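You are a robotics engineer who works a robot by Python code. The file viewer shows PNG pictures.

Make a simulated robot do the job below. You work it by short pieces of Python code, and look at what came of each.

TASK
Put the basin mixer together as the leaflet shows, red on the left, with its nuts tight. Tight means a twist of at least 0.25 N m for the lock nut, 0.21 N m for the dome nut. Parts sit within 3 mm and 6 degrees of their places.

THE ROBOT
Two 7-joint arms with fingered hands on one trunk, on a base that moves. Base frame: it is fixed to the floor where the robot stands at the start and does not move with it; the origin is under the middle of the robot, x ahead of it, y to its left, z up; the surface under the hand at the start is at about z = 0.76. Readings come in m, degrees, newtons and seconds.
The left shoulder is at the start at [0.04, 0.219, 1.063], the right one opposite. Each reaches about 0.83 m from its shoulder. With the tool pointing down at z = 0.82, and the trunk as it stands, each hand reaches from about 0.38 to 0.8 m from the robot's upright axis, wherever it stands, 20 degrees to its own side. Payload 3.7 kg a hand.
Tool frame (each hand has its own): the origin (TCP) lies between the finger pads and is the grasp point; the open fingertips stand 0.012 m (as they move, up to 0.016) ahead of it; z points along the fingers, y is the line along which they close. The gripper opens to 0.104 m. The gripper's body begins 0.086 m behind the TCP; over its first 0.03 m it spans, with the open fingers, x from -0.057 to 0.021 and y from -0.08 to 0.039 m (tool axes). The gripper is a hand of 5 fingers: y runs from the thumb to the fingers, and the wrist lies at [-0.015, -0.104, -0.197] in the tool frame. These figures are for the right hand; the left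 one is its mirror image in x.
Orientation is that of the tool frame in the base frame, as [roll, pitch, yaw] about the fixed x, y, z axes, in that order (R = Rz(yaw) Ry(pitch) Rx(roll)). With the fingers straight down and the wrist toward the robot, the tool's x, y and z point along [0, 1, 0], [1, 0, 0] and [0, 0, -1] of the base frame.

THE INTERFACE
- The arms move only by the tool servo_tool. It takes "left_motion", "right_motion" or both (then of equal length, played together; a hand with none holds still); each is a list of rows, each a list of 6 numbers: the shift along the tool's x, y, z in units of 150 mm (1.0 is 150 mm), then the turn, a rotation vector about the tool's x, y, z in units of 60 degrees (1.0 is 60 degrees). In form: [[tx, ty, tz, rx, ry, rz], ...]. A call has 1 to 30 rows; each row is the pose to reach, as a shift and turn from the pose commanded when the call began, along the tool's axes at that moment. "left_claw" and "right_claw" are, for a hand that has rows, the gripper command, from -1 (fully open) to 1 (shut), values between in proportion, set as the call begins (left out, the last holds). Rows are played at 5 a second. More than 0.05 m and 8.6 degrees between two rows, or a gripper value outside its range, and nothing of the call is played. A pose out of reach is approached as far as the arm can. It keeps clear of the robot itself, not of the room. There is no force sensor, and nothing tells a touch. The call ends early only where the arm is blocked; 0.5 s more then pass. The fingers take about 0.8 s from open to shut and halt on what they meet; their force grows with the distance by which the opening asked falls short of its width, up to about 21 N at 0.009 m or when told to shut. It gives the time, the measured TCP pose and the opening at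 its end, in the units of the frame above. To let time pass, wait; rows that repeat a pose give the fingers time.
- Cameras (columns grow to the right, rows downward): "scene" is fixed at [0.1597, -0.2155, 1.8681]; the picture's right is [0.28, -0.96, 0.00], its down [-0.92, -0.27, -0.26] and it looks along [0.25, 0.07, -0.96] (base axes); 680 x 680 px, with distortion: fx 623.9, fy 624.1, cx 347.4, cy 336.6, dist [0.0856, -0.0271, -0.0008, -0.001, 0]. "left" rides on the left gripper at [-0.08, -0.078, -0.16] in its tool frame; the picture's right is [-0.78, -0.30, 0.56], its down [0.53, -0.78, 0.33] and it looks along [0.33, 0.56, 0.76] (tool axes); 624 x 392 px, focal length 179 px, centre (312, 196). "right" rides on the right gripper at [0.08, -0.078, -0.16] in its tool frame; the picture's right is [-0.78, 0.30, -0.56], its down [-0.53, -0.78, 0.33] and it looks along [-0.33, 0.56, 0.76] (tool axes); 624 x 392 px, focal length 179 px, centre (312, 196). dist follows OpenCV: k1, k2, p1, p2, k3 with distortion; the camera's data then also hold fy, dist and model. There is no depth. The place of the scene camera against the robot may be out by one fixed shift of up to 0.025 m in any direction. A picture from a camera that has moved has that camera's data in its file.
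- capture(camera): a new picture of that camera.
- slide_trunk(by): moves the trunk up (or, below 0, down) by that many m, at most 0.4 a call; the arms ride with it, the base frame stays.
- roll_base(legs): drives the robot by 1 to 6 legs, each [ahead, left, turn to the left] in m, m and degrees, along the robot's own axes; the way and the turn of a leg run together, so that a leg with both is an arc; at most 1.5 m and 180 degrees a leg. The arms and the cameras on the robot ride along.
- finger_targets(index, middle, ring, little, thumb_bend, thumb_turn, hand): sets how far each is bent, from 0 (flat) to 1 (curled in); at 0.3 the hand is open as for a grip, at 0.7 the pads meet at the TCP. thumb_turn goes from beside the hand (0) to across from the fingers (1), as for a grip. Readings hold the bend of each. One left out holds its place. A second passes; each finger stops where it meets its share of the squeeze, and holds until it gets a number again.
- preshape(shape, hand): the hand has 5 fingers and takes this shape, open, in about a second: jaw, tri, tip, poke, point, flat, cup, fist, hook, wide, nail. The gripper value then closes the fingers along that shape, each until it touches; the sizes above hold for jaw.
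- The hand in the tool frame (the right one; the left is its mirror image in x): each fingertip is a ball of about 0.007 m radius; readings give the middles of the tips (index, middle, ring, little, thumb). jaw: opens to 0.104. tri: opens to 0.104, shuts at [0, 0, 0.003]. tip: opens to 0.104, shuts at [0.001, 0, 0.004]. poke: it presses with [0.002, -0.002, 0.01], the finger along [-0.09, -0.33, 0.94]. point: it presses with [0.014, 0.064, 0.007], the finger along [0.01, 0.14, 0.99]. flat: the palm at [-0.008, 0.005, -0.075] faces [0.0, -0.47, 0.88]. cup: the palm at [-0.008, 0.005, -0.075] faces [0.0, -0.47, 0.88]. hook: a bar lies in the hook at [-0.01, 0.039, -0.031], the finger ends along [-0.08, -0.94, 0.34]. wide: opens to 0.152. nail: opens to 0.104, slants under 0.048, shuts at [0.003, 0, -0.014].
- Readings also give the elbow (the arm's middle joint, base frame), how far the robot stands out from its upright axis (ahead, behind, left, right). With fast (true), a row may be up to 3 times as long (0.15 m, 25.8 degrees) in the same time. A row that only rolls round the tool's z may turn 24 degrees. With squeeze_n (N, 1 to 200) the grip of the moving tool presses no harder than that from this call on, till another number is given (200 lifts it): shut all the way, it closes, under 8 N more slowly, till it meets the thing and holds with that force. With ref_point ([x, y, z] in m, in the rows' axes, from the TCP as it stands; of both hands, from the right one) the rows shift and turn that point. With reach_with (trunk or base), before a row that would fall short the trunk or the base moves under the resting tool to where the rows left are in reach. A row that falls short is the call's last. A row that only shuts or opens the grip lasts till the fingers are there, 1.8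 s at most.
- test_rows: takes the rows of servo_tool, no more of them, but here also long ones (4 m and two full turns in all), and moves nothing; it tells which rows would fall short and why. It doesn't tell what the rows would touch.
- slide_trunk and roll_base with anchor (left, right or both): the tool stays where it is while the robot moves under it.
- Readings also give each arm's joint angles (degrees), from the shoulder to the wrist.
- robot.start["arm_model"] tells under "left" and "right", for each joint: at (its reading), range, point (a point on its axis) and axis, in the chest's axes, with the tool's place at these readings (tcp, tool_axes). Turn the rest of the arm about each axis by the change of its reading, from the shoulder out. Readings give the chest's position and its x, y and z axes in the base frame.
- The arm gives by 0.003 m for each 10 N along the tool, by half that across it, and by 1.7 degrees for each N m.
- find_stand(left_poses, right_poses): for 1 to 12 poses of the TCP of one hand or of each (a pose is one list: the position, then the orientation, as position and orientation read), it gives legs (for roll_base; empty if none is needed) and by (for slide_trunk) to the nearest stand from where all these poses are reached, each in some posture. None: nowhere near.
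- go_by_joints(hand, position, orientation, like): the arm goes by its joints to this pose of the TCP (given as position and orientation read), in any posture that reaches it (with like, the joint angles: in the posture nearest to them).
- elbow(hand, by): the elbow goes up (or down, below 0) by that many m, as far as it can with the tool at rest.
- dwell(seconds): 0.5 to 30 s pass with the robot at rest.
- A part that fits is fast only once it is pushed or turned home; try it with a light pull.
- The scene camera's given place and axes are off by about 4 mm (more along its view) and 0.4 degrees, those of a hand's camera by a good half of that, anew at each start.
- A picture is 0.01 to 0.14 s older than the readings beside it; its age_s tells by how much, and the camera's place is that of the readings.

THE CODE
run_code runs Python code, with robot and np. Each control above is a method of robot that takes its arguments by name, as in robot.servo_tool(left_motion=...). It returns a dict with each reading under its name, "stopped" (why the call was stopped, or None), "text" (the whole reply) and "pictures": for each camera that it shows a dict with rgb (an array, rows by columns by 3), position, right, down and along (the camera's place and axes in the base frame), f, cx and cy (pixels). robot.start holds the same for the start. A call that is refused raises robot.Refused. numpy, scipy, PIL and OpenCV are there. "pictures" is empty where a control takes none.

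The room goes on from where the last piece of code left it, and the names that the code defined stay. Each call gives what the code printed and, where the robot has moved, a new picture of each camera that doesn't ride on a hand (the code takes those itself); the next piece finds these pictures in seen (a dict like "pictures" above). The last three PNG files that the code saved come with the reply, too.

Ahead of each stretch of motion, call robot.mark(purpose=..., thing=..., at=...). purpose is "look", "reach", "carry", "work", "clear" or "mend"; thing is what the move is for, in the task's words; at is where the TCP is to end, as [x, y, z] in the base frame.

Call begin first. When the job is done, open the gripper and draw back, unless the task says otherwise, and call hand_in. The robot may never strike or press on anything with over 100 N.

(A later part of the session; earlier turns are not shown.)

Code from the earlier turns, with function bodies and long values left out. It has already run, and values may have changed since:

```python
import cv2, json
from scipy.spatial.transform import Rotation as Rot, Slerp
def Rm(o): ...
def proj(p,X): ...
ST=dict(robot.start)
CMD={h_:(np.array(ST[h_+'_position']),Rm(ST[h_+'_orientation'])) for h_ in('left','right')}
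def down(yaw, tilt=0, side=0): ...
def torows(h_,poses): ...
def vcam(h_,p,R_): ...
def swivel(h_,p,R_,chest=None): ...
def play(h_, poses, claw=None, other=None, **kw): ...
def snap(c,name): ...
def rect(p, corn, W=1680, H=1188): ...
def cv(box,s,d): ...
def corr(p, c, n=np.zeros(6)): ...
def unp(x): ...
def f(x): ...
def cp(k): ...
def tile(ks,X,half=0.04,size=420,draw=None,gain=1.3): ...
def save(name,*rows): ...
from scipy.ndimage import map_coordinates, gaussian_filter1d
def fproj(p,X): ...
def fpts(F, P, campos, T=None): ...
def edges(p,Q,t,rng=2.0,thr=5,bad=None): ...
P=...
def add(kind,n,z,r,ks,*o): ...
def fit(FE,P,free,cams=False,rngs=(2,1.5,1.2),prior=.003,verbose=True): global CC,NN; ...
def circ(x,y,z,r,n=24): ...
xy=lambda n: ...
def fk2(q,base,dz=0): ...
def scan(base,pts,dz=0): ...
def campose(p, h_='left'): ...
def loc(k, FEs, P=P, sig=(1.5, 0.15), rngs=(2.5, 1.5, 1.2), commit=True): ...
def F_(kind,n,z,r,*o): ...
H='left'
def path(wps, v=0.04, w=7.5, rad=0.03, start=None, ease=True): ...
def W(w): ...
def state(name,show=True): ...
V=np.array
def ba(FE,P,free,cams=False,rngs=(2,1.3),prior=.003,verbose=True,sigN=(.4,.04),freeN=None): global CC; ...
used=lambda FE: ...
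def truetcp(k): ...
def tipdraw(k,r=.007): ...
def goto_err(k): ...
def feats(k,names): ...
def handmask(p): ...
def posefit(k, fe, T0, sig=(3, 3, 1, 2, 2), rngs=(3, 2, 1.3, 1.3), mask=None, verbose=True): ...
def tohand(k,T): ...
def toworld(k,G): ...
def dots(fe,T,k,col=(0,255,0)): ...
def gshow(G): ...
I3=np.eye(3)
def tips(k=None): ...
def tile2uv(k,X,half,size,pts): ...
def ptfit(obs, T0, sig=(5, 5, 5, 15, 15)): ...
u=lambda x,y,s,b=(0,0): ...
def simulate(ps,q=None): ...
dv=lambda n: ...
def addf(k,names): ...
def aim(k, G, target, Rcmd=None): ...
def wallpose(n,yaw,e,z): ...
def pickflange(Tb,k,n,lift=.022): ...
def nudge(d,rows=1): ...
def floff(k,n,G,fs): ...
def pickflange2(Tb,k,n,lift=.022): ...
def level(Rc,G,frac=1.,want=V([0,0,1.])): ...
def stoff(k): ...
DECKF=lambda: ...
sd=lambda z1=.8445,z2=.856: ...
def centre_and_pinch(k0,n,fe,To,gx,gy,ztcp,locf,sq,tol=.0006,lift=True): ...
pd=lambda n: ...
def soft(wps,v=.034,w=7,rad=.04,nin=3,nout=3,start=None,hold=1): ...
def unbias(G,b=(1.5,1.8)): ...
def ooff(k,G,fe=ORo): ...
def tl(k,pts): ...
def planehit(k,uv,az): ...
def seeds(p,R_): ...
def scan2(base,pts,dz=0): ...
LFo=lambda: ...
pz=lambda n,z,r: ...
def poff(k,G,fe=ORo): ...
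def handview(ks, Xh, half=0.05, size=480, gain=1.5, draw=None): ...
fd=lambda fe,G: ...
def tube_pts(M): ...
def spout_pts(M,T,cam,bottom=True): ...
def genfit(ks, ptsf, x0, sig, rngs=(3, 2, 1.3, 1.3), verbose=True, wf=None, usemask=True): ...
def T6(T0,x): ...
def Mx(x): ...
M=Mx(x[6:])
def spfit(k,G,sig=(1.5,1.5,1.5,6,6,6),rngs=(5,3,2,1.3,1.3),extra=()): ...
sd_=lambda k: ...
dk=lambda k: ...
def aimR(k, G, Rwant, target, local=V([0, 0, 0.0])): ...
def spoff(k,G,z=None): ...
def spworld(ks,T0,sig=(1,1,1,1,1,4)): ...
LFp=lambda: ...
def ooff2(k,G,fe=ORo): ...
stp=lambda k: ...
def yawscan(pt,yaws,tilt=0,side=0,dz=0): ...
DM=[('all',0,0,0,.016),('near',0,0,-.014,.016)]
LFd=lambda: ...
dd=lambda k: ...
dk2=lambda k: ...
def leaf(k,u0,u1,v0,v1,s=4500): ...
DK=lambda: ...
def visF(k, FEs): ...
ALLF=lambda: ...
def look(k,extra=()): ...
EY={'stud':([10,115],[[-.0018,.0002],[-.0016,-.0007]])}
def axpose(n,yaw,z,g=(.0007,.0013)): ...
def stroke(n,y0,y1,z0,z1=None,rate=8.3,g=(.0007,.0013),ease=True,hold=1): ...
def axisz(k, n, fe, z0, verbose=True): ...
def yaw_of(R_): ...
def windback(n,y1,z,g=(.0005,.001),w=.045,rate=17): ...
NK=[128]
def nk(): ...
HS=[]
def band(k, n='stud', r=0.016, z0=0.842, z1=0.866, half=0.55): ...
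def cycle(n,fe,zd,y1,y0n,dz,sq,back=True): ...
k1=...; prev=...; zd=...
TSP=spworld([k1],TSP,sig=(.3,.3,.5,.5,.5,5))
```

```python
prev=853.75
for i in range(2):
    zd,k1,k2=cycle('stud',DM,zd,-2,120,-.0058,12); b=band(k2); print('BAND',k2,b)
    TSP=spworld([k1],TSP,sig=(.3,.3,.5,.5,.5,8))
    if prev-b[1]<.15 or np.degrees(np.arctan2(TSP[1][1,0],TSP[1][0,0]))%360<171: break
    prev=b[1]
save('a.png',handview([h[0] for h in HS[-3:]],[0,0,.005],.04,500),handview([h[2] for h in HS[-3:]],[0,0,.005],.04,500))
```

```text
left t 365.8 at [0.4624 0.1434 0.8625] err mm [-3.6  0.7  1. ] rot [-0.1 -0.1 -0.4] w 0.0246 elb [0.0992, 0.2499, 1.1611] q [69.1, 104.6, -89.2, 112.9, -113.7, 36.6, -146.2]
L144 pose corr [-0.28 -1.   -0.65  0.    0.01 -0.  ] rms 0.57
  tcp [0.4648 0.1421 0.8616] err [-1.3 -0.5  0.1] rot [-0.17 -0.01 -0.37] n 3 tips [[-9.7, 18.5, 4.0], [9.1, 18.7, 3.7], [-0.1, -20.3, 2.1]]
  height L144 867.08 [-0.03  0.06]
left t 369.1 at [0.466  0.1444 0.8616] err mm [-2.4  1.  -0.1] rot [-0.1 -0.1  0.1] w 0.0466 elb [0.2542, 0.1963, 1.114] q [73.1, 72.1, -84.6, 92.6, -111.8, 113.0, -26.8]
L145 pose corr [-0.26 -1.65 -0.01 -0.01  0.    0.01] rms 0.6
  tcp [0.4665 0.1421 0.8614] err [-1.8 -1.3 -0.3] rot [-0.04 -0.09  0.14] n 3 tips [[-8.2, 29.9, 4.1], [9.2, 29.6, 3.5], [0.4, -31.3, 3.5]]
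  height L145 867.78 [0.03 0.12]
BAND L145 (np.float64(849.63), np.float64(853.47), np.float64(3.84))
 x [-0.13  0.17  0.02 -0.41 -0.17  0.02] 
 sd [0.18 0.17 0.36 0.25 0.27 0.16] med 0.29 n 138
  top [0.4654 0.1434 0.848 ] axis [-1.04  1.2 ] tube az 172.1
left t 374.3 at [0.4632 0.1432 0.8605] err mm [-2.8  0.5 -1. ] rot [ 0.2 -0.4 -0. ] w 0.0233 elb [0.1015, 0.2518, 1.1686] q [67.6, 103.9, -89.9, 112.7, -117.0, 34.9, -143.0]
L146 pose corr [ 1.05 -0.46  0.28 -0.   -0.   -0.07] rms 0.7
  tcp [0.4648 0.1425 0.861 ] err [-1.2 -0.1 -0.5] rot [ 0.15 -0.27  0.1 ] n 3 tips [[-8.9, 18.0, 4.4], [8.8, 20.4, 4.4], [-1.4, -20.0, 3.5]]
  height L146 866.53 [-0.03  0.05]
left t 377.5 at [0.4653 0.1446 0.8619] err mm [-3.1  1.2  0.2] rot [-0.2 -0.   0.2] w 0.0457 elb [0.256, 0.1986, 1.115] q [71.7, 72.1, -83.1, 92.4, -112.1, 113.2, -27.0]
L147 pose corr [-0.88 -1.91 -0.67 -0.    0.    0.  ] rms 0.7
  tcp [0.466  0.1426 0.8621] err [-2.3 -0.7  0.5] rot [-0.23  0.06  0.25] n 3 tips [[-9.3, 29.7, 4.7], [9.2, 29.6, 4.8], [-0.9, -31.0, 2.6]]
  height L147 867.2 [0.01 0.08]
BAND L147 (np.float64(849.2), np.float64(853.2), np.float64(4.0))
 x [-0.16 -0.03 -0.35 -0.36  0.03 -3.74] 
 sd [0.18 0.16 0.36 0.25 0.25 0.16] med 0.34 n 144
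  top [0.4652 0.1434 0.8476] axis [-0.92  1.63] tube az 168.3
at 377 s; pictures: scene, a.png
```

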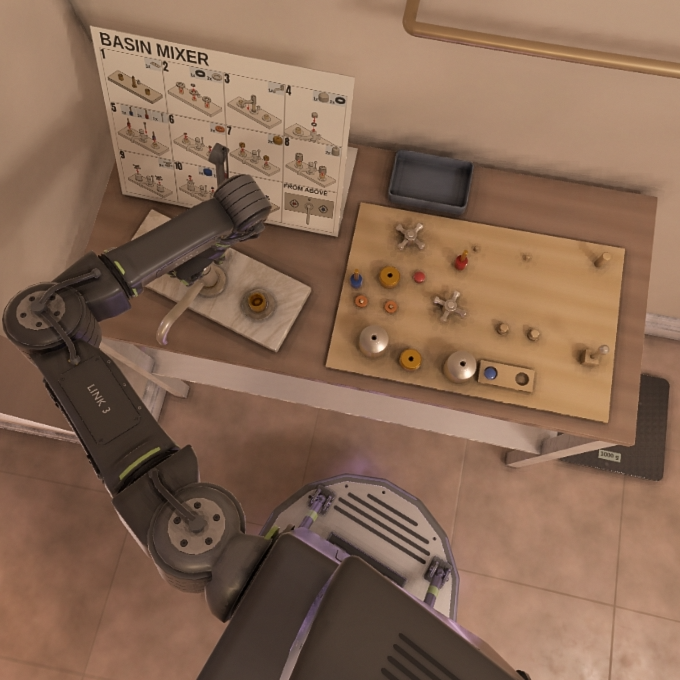

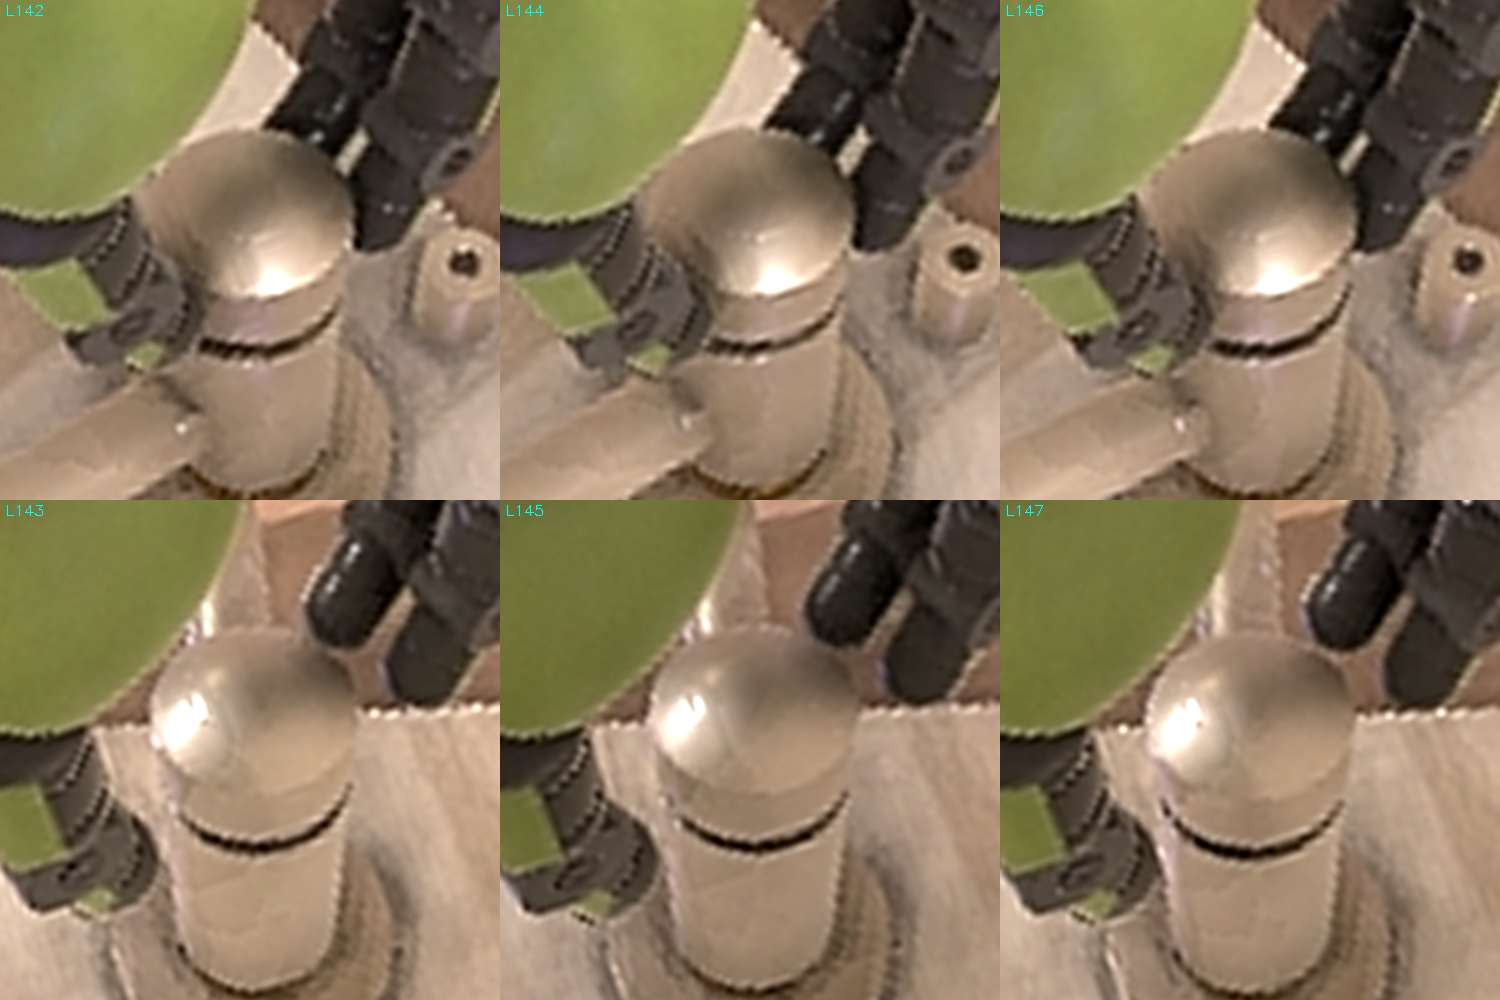

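```python
def spaz(k=None,T0=None):
    global TSP
    if k is None: k='S%d'%NK[0]; snap('scene',k)
    T0=TSP if T0 is None else T0; az0=np.degrees(np.arctan2(T0[1][1,0],T0[1][0,0])); best=None
    def pts(x,kk):
        Q,t=spout_pts(M,(V([*xy('stud'),.8477]),Rm([0,0,x[0]])),cp(kk)['position']); return Q[-50:][np.r_[8:25,33:50]],t[-50:][np.r_[8:25,33:50]]
    sc=[]
    for a in np.arange(az0-40,az0+20,.5):
        Q,t=pts([a],k); e,n,w=edges(cp(k),Q,t,1.0); sc.append((w.sum()-np.abs(((fproj(cp(k),Q)-e)*n).sum(1))[w>0].sum()*.5,a))
    a=max(sc)[1]; x=genfit([k],pts,[a],[3],(1.5,1.2),verbose=False); print('  spout az',k,round(x[0]%360,2)); return x[0]%360
for k in ('S109','S118'): spaz(k,(0,Rm([0,0,172])))
spaz()
z=.8615; y0=yaw_of(CMD[H][1])
play(H,[CMD[H]]+stroke('stud',y0,y0-35,z,z,g=(.0004,.0011)),claw=1,squeeze_n=200)
k=nk(); look(k); axisz(k,'stud',DM,zd); print(band(k)); spaz()
save('a.png',handview(['L147',k],[0,0,.005],.04,700))
```

```text
spout az S109 171.91
  spout az S118 172.04
  spout az S148 168.44
left t 379.9 at [0.4644 0.1443 0.8611] err mm [-3.3  1.7 -0.4] rot [-0.1 -0.1  0.1] w 0.0219 elb [0.2148, 0.2166, 1.1266] q [70.6, 80.8, -85.3, 108.5, -126.5, 100.5, -51.6]
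L148 pose corr [-0.2  -0.78  1.26 -0.01  0.01 -0.01] rms 0.62
  tcp [0.4651 0.1422 0.861 ] err [-2.5 -0.4 -0.5] rot [-0.26  0.05  0.24] n 3 tips [[-10.0, 17.9, 3.2], [8.4, 17.9, 4.0], [-2.3, -19.4, 3.8]]
  height L148 867.03 [0.01 0.02]
(np.float64(848.29), np.float64(852.97), np.float64(4.68))
  spout az S149 167.2
at 380 s; pictures: scene, a.png
```

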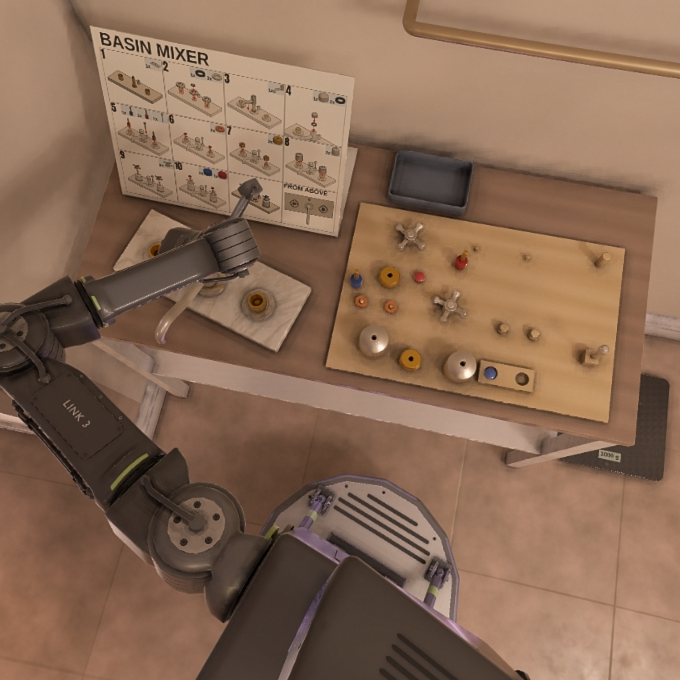

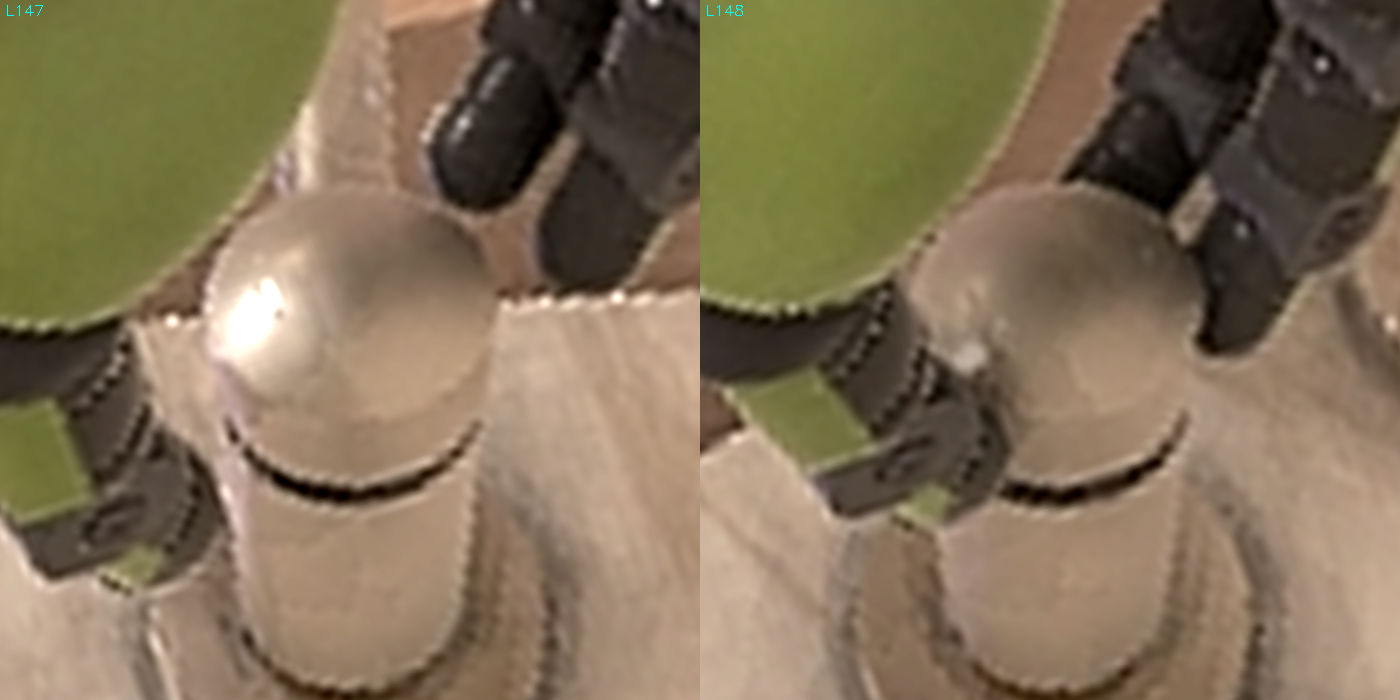

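```python
y0=yaw_of(CMD[H][1]); play(H,stroke('stud',y0,y0-40,z,z,g=(.0004,.0011)))
k=nk(); look(k); axisz(k,'stud',DM,zd); print(band(k)); spaz()
save('a.png',handview(['L148',k],[0,0,.005],.04,700))
```

```text
left t 381.7 at [0.465  0.1443 0.8613] err mm [-1.8  2.  -0.2] rot [ 0.3 -0.1  0.3] w 0.0217 elb [0.1529, 0.2426, 1.1478] q [66.9, 93.7, -86.3, 118.5, -137.3, 73.4, -82.6]
L149 pose corr [-1.67 -0.06  0.13 -0.    0.01 -0.  ] rms 0.57
  tcp [0.4647 0.1427 0.8608] err [-2.1  0.4 -0.7] rot [ 0.28 -0.13  0.26] n 2 tips [[-10.0, 17.9, 3.2], [9.7, 18.0, 3.7], [-1.2, -18.9, 1.9]]
  height L149 866.65 [-0.06  0.  ]
(np.float64(848.18), np.float64(852.71), np.float64(4.53))
  spout az S150 166.63
at 382 s; pictures: scene, a.png
```

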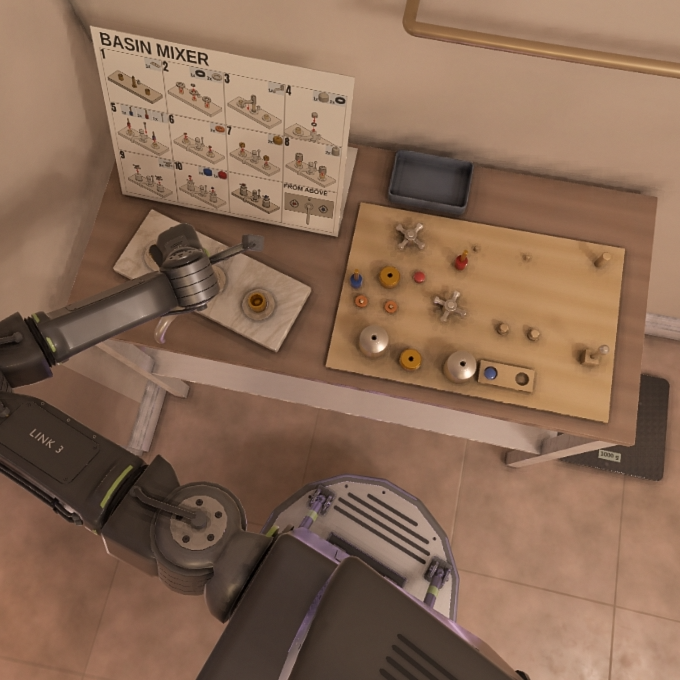

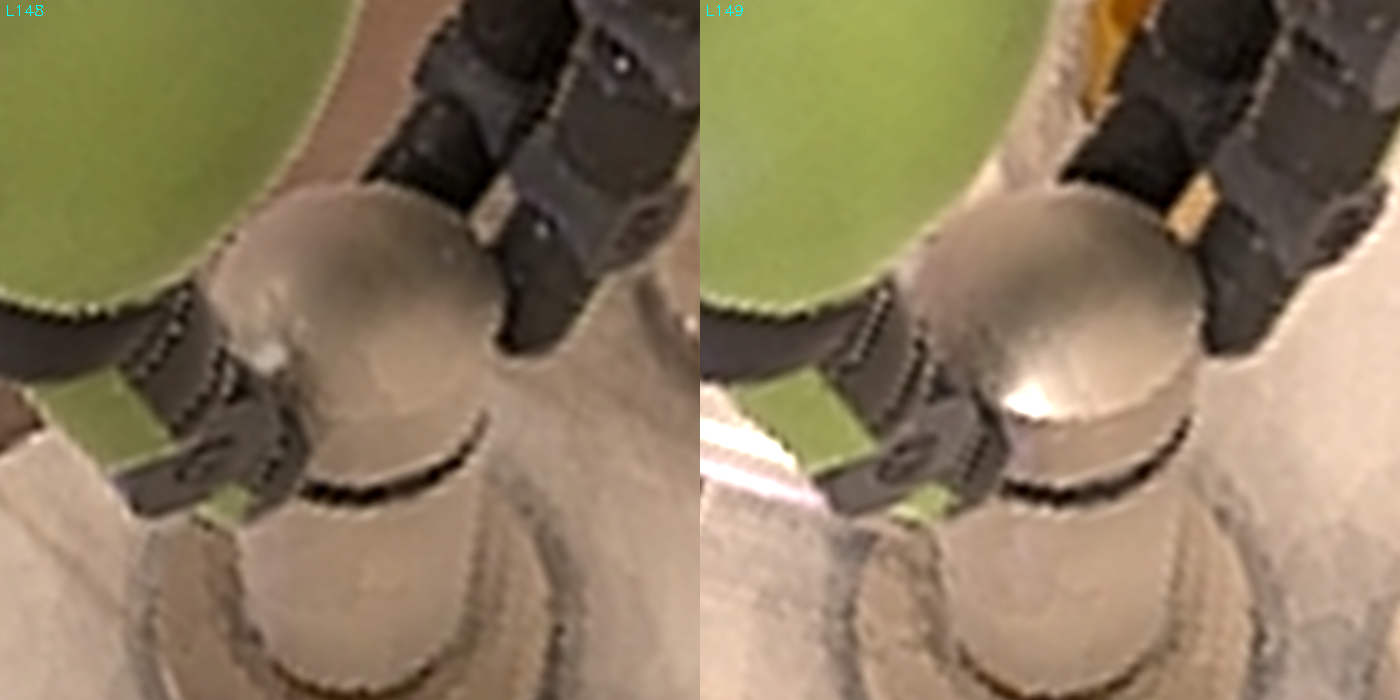

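```python
y0=yaw_of(CMD[H][1]); play(H,stroke('stud',y0,-2,z,z,g=(.0004,.0011)))
k=nk(); look(k); axisz(k,'stud',DM,zd); print(band(k),band('L146'),band('L144'),band('L142')); spaz()
save('a.png',handview(['L146',k],[0,0,.005],.04,700))
```

```text
left t 383.6 at [0.4662 0.1503 0.8598] err mm [ 0.2  7.6 -1.7] rot [ 0.4 -0.4  0.1] w 0.0177 elb [0.0988, 0.2513, 1.1738] q [64.2, 104.4, -86.3, 112.2, -115.4, 34.5, -144.2]
L150 pose corr [ 0.02  0.54  0.28  0.01  0.   -0.03] rms 0.56
  tcp [0.467  0.1491 0.8611] err [ 1.   6.5 -0.4] rot [ 0.34 -0.36  0.09] n 5 tips [[-10.0, 17.9, 3.2], [9.4, 13.3, 3.2], [13.0, -11.0, -1.0]]
  height L150 866.48 [-0.04  0.06]
(np.float64(848.4), np.float64(852.52), np.float64(4.12)) (np.float64(847.7), np.float64(852.29), np.float64(4.59)) (np.float64(849.1), np.float64(853.15), np.float64(4.05)) (np.float64(848.93), np.float64(853.5), np.float64(4.57))
  spout az S151 166.7
at 384 s; pictures: scene, a.png
```

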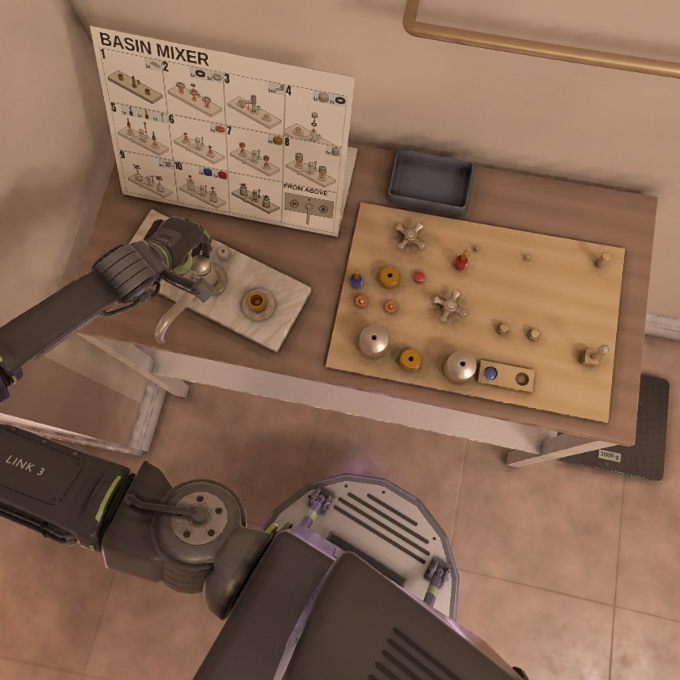

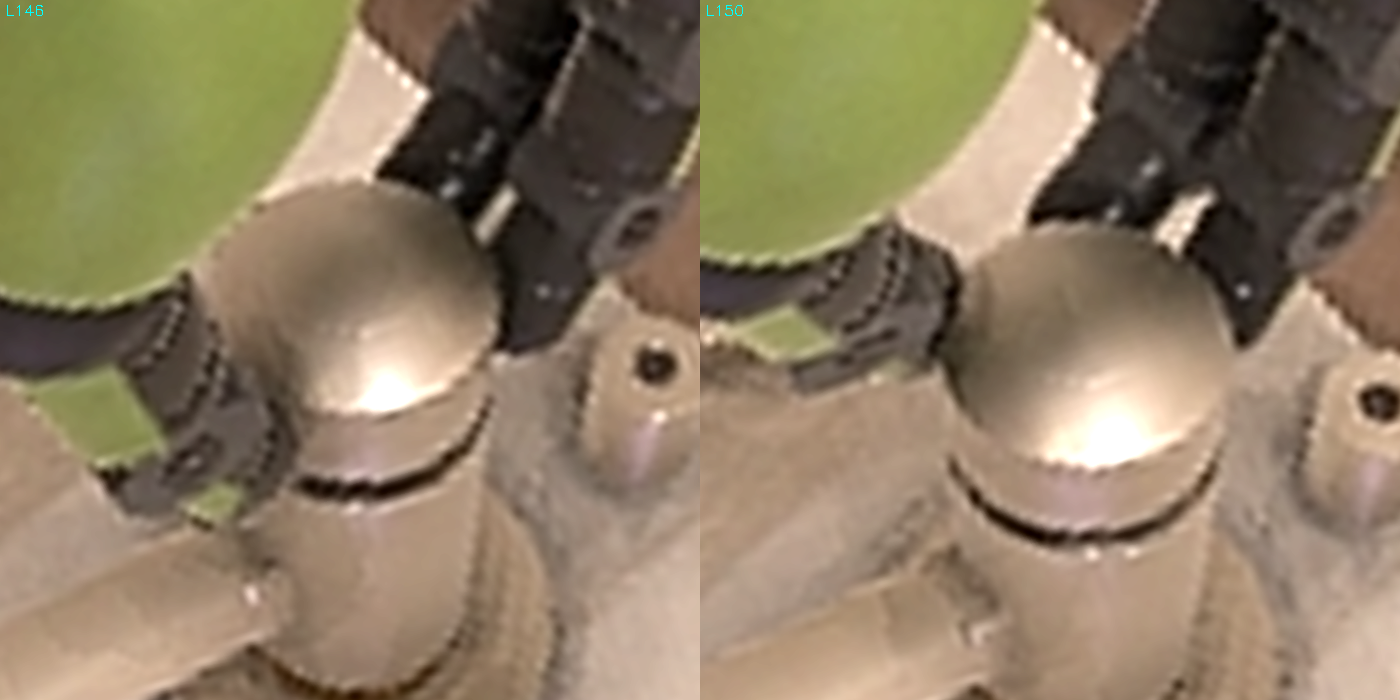

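```python
print(ST['left_bend'])
windback('stud',50,.8620,w=.048)
k=nk(); look(k); axisz(k,'stud',DM,zd); print(band(k)); spaz(); print(ST['left_bend']); k0=k
save('a.png',handview(['L149',k],[0,0,.005],.04,700))
```

```text
[0.61, 0.66, 1.0, 1.0, 0.62, 1.0]
left t 386.1 at [0.4643 0.1438 0.8621] err mm [-2.7  1.5  0.1] rot [-0.  -0.4  0. ] w 0.0479 elb [0.1593, 0.2403, 1.1451] q [66.5, 92.8, -84.4, 118.4, -136.1, 77.5, -79.0]
L151 pose corr [-1.03 -0.84 -0.12 -0.01  0.01 -0.03] rms 0.62
  tcp [0.4645 0.1422 0.8616] err [-2.5 -0.2 -0.4] rot [-0.06 -0.34  0.07] n 2 tips [[-8.8, 31.9, 4.0], [9.0, 31.2, 3.9], [0.9, -31.8, 2.7]]
  height L151 866.49 [-0.02  0.01]
(np.float64(848.08), np.float64(852.54), np.float64(4.46))
  spout az S152 166.87
[0.51, 0.51, 0.95, 0.96, 0.52, 1.0]
at 386 s; pictures: scene, a.png
```

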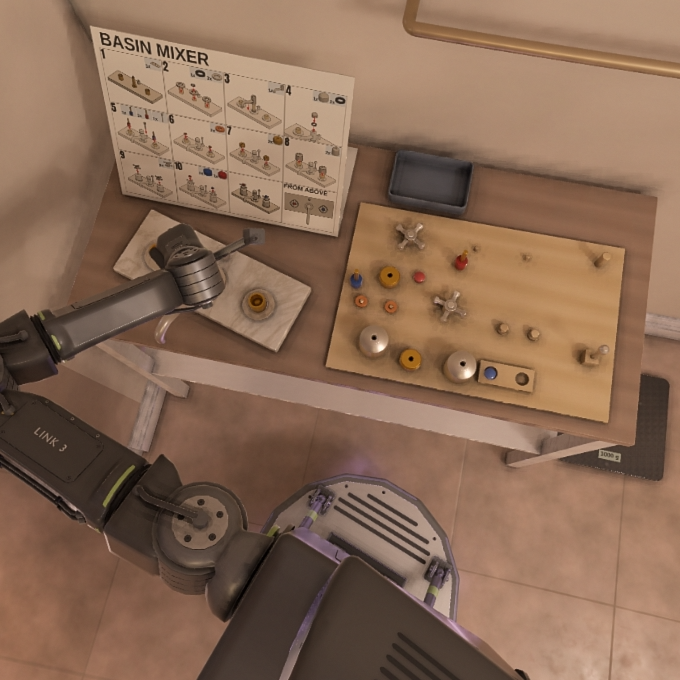

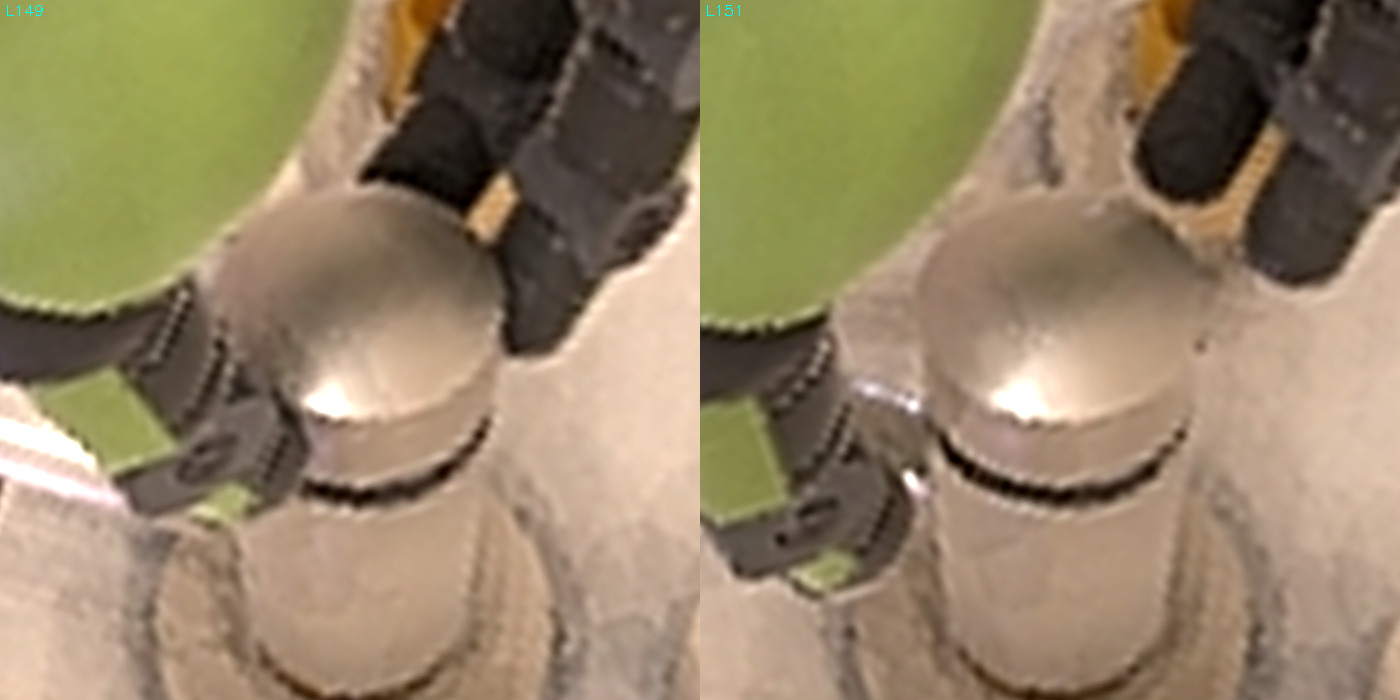

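```python
def twist_probe(n,z,steps,g=(.0004,.0011),stop=1.0):
    ks=[]
    for dy in steps:
        y0=yaw_of(CMD[H][1]); play(H,stroke(n,y0,y0-dy,z,z,g=g,ease=False,hold=0))
        k=nk(); look(k); ks.append(k); e,Re=goto_err(k); rz=Rot.from_matrix(Re).as_rotvec(degrees=True)[2]
        gh=tohand(k,(V([*xy(n),z]),I3))[0]*1000; print('   axis in hand',gh[:2].round(1),'rz',rz.round(2))
        if abs(gh[0])>3 or rz>stop: break
    return ks
play(H,[CMD[H]],claw=1,squeeze_n=200); k=nk(); look(k)
ks=[k]+twist_probe('stud',.8620,[6,6,6]); spaz()
save('a.png',handview(ks,[0,0,.003],.035,400))
```

```text
left t 387.8 at [0.4641 0.144  0.8617] err mm [-2.9  1.7 -0.3] rot [ 0.1 -0.2 -0.1] w 0.0207 elb [0.1593, 0.2403, 1.1451] q [66.4, 92.7, -84.5, 118.4, -136.2, 77.5, -79.1]
L152 pose corr [ 0.18 -0.56  0.06 -0.01 -0.   -0.01] rms 0.39
  tcp [0.4641 0.1426 0.8613] err [-2.9  0.2 -0.7] rot [ 0.05 -0.26 -0.06] n 2 tips [[-9.0, 18.0, 4.9], [10.4, 17.5, 2.5], [-1.1, -19.4, 3.1]]
left t 388.5 at [0.4627 0.1453 0.8621] err mm [-4.   3.   0.1] rot [ 0.1 -0.4  0.1] w 0.0208 elb [0.1483, 0.2421, 1.1484] q [65.8, 94.6, -84.5, 119.0, -136.7, 72.7, -84.1]
L153 pose corr [-0.04 -0.17  0.38 -0.   -0.   -0.01] rms 0.37
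  tcp [0.4641 0.1433 0.8614] err [-2.6  1.  -0.6] rot [ 0.11 -0.23  0.18] n 2 tips [[-8.7, 17.0, 4.3], [9.3, 17.9, 3.6], [-1.5, -18.7, 2.7]]
   axis in hand [-1.7  0.7] rz 0.18
left t 389.3 at [0.4631 0.1451 0.8623] err mm [-3.5  2.8  0.3] rot [-0.  -0.3  0.6] w 0.0204 elb [0.1405, 0.2454, 1.1538] q [65.3, 96.4, -84.5, 119.2, -136.7, 67.8, -89.2]
L154 pose corr [-0.81  0.28 -0.81  0.    0.01 -0.  ] rms 0.44
  tcp [0.4646 0.143  0.8619] err [-2.1  0.7 -0.1] rot [ 0.09 -0.23  0.46] n 2 tips [[-8.7, 17.0, 4.3], [9.3, 17.9, 3.6], [-3.0, -18.6, 3.8]]
   axis in hand [-1.1  0.7] rz 0.46
left t 390.0 at [0.4651 0.1425 0.8617] err mm [-1.4  0.2 -0.3] rot [-0.1 -0.3  0.3] w 0.0207 elb [0.1299, 0.2474, 1.1572] q [64.6, 98.1, -84.5, 119.1, -136.3, 62.2, -95.0]
L155 pose corr [-1.66 -0.46 -0.36 -0.01  0.01 -0.01] rms 0.69
  tcp [0.4655 0.1416 0.8617] err [-1.  -0.7 -0.3] rot [-0.09 -0.29  0.21] n 2 tips [[-9.8, 17.6, 4.5], [8.8, 19.7, 3.9], [-3.0, -18.6, 3.8]]
   axis in hand [0.6 0.7] rz 0.21
  spout az S156 166.17
at 390 s; pictures: scene, a.png
```

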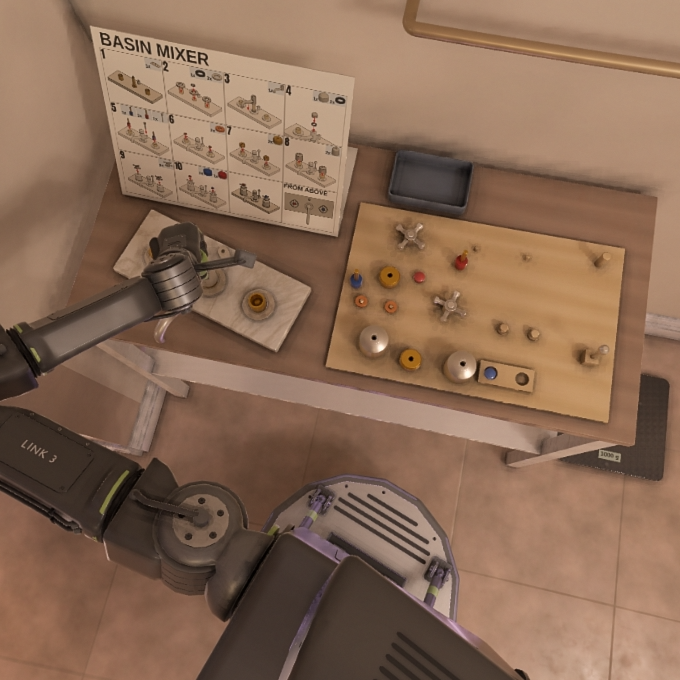

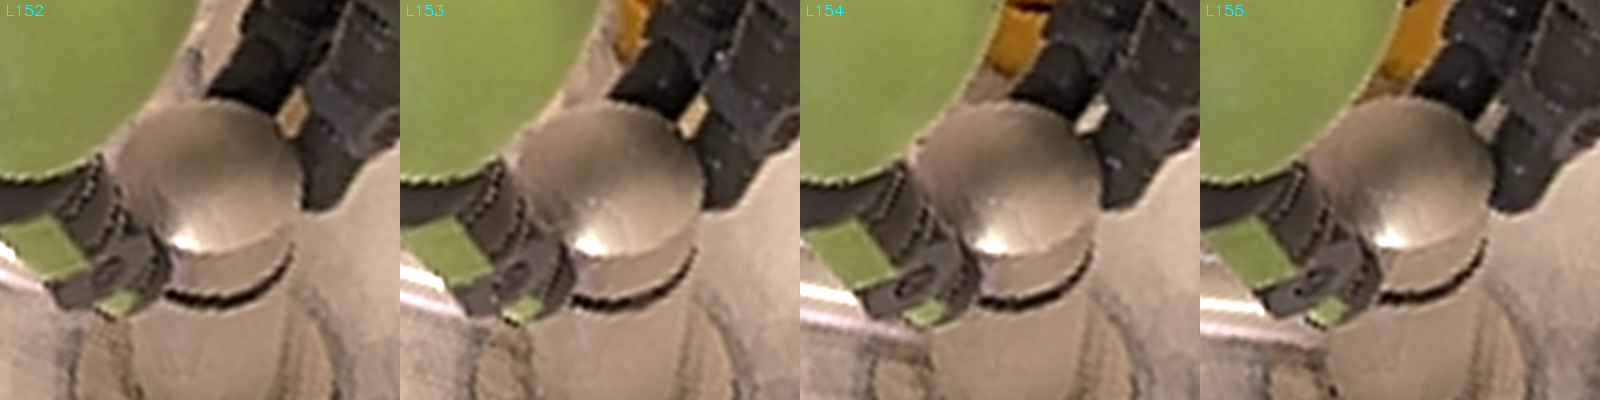

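```python
def unwrap(k,n,r,z0,z1,a0=150,a1=400,ppd=5,ppm=8,gain=2.2):
    p=cp(k); a=np.radians(np.arange(a0,a1,1/ppd)); zz=np.arange(z1,z0,-.001/ppm)
    Q=np.stack([P[n+'x']+r*np.cos(a)[None]+0*zz[:,None],P[n+'y']+r*np.sin(a)[None]+0*zz[:,None],zz[:,None]+0*a[None]],-1)
    uv=proj(p,Q.reshape(-1,3)).reshape(len(zz),len(a),2).astype(np.float32); im=cv2.remap(p['rgb'],uv[...,0],uv[...,1],cv2.INTER_CUBIC).astype(float)
    im=np.clip((im-40)*gain,0,255).astype(np.uint8)
    for d in range(int(np.ceil(a0/30))*30,a1,30): cv2.line(im,(int((d-a0)*ppd),0),(int((d-a0)*ppd),8),(0,255,0),1)
    cv2.putText(im,k,(5,25),0,.6,(0,255,255)); return im
save('a.png',*[unwrap(k,'stud',.0157,.848,.870) for k in ['L148','L149','L150','L151','L152','L153','L154','L155']])
```

```text
at 390 s; pictures: a.png
```

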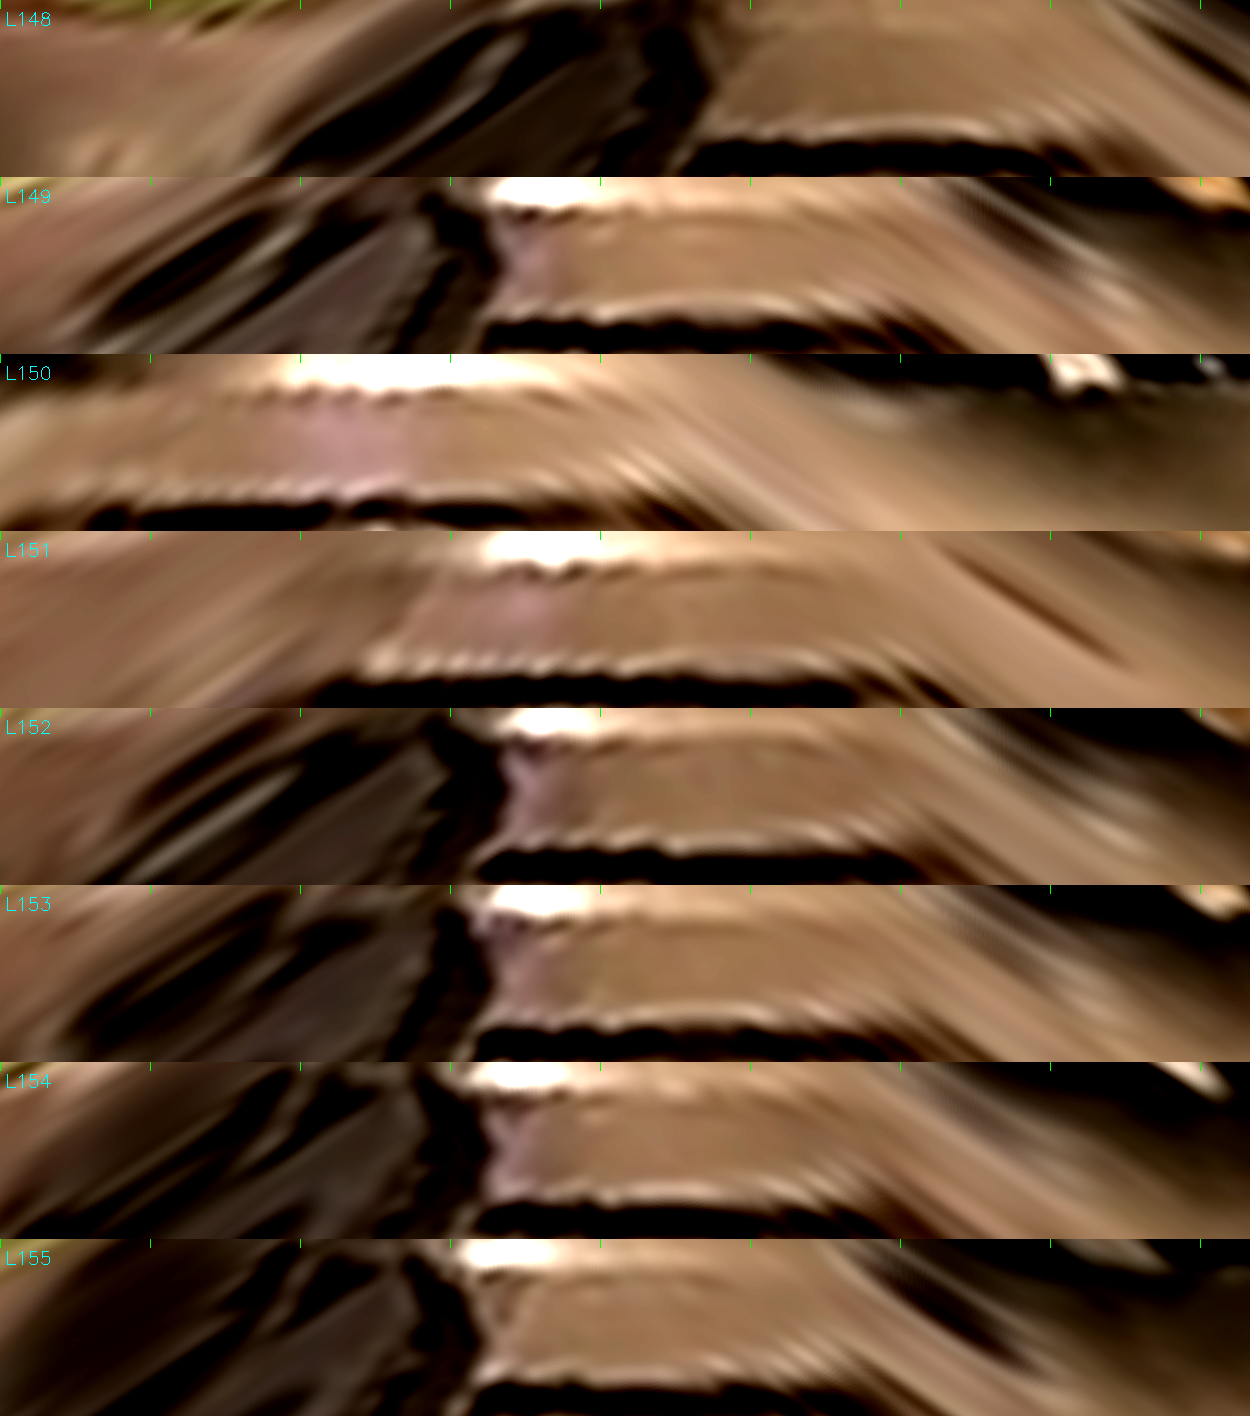

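```python
ks=twist_probe('stud',.8620,[7,7,7,7,6]); spaz()
for k in ks: axisz(k,'stud',DM,zd)
save('a.png',handview(ks,[0,0,.003],.035,320))
```

```text
left t 390.6 at [0.4648 0.1416 0.8631] err mm [-1.6 -0.8  1.1] rot [-0.3 -0.3  0.2] w 0.0204 elb [0.1228, 0.2489, 1.1572] q [67.4, 100.1, -87.4, 118.8, -134.8, 56.1, -102.8]
L156 pose corr [-0.25  0.25 -0.24  0.    0.    0.  ] rms 0.43
  tcp [0.4656 0.1403 0.8619] err [-0.8 -2.1 -0.1] rot [-0.32 -0.35  0.13] n 2 tips [[-9.1, 16.5, 4.0], [10.3, 17.9, 3.8], [-2.6, -18.4, 3.5]]
   axis in hand [1.9 1.1] rz 0.13
left t 391.3 at [0.4645 0.1413 0.8632] err mm [-1.8 -1.1  1.2] rot [-0.2 -0.2  0.3] w 0.0209 elb [0.1118, 0.2493, 1.158] q [66.5, 101.6, -87.1, 118.0, -132.5, 50.3, -110.8]
L157 pose corr [ 0.05 -0.96 -0.1  -0.01 -0.   -0.01] rms 0.5
  tcp [0.4654 0.14   0.8615] err [-0.9 -2.4 -0.5] rot [-0.07 -0.21  0.33] n 2 tips [[-9.1, 16.5, 4.0], [10.3, 17.9, 3.8], [-3.9, -17.4, 3.3]]
   axis in hand [2.3 1.1] rz 0.33
left t 392.2 at [0.4638 0.136  0.8632] err mm [-2.4 -6.5  1.2] rot [-0.5 -0.4 -0.2] w 0.0208 elb [0.1096, 0.2495, 1.1686] q [65.4, 102.7, -86.6, 116.9, -128.4, 44.0, -120.1]
L158 pose corr [ 0.15 -0.16  0.07 -0.   -0.    0.  ] rms 0.28
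  tcp [0.466  0.1349 0.8616] err [-0.2 -7.6 -0.4] rot [-0.52 -0.28 -0.03] n 2 tips [[-8.2, 11.3, 2.8], [8.9, 20.4, 4.2], [0.9, -16.6, 2.0]]
   axis in hand [7.6 1.2] rz -0.03
  spout az S159 166.22
  height L156 866.89 [-0.02  0.02]
  height L157 866.43 [0.   0.01]
  height L158 866.52 [0.   0.02]
at 392 s; pictures: scene, a.png
```

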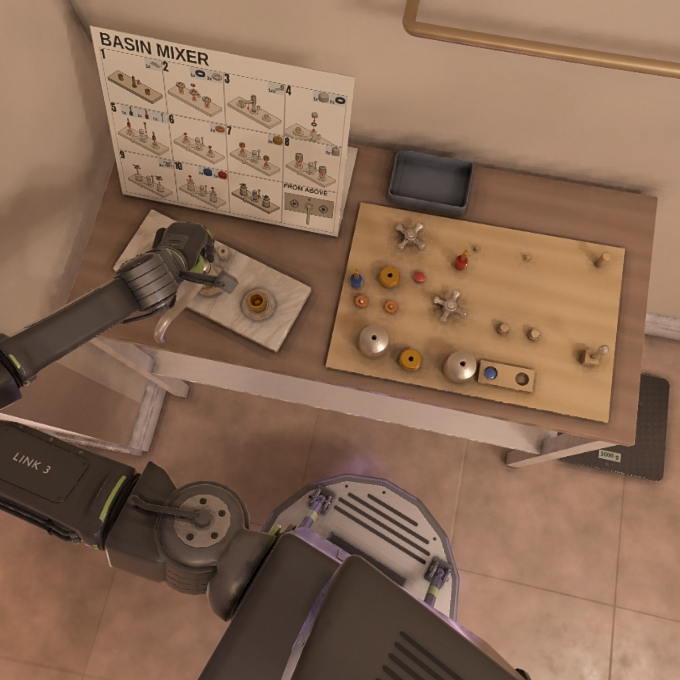

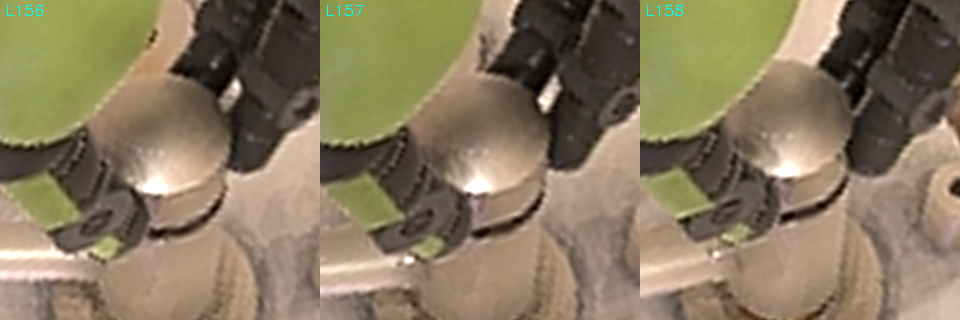

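```python
robot.mark(purpose='reach',thing='spout',at=[0.372,0.162,0.845])
play(H,[CMD[H]],claw=W(.048))
az=np.radians(166.2); u=.097; Xt=V([*xy('stud'),0])+u*V([np.cos(az),np.sin(az),0]); Rg=down(77); yv=Rg[:,1]
tg=(Xt-yv*.004+[.002,0,.8455],Rg); c=CMD[H]
ps=path([(c[0]+[0,0,.03],down(22)),(tg[0]+[0.01,0,.04],down(68)),tg],v=.03,w=8,rad=.02)+[tg]
simulate(ps); print(robot.test_rows(left_motion=torows(H,ps))['text'][:200])
play(H,ps,claw=W(.042))
k=nk(); look(k); a=spaz(k,(0,Rm([0,0,166]))); spaz()
TS=lambda a:(V([*xy('stud'),.8477]),Rm([0,0,a]))
save('a.png',handview([k],[-.02,0,.0],.09,900,draw=lambda k:[(spout_pts(M,TS(a),cp(k)['position'])[0],(0,255,0))]+tipdraw(k)))
```

```text
left t 394.3 at [0.4624 0.143  0.862 ] err mm [-3.8  0.5  0. ] rot [-0.1 -0.1  0. ] w 0.0493 elb [0.1081, 0.2487, 1.1678] q [65.3, 103.0, -86.5, 116.4, -128.0, 43.9, -121.1]
sim: rows 11 margin 14.6 elbow ymax 0.252 end q [  65.   97.  -90.  127. -133.   92.  -51.] [0.1343 0.2485 1.1514]
every row is in reach
left fingertips at the last pose, as now bent (base frame): [[0.385, 0.191, 0.842], [0.368, 0.196, 0.842], [0.344, 0.162, 0.901], [0.332, 0.162, 0.908], [0.362, 0.131, 0.843]]
left t 396.7 at [0.3702 0.1614 0.8451] err mm [-2.5 -0.4 -0.4] rot [-0.1 -0.1  0.1] w 0.0413 elb [0.1331, 0.247, 1.1544] q [65.1, 98.1, -90.5, 128.4, -133.5, 91.0, -50.2]
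L159 pose corr [-0.28 -0.96  0.15 -0.01 -0.   -0.  ] rms 0.72
  tcp [0.3695 0.1603 0.8443] err [-3.1 -1.4 -1.2] rot [-0.03 -0.11  0.12] n 4 tips [[-9.3, 28.5, 4.0], [9.0, 28.1, 3.9], [0.4, -29.2, 2.5]]
  spout az L159 166.45
  spout az S160 151.48
at 397 s; pictures: scene, a.png
```

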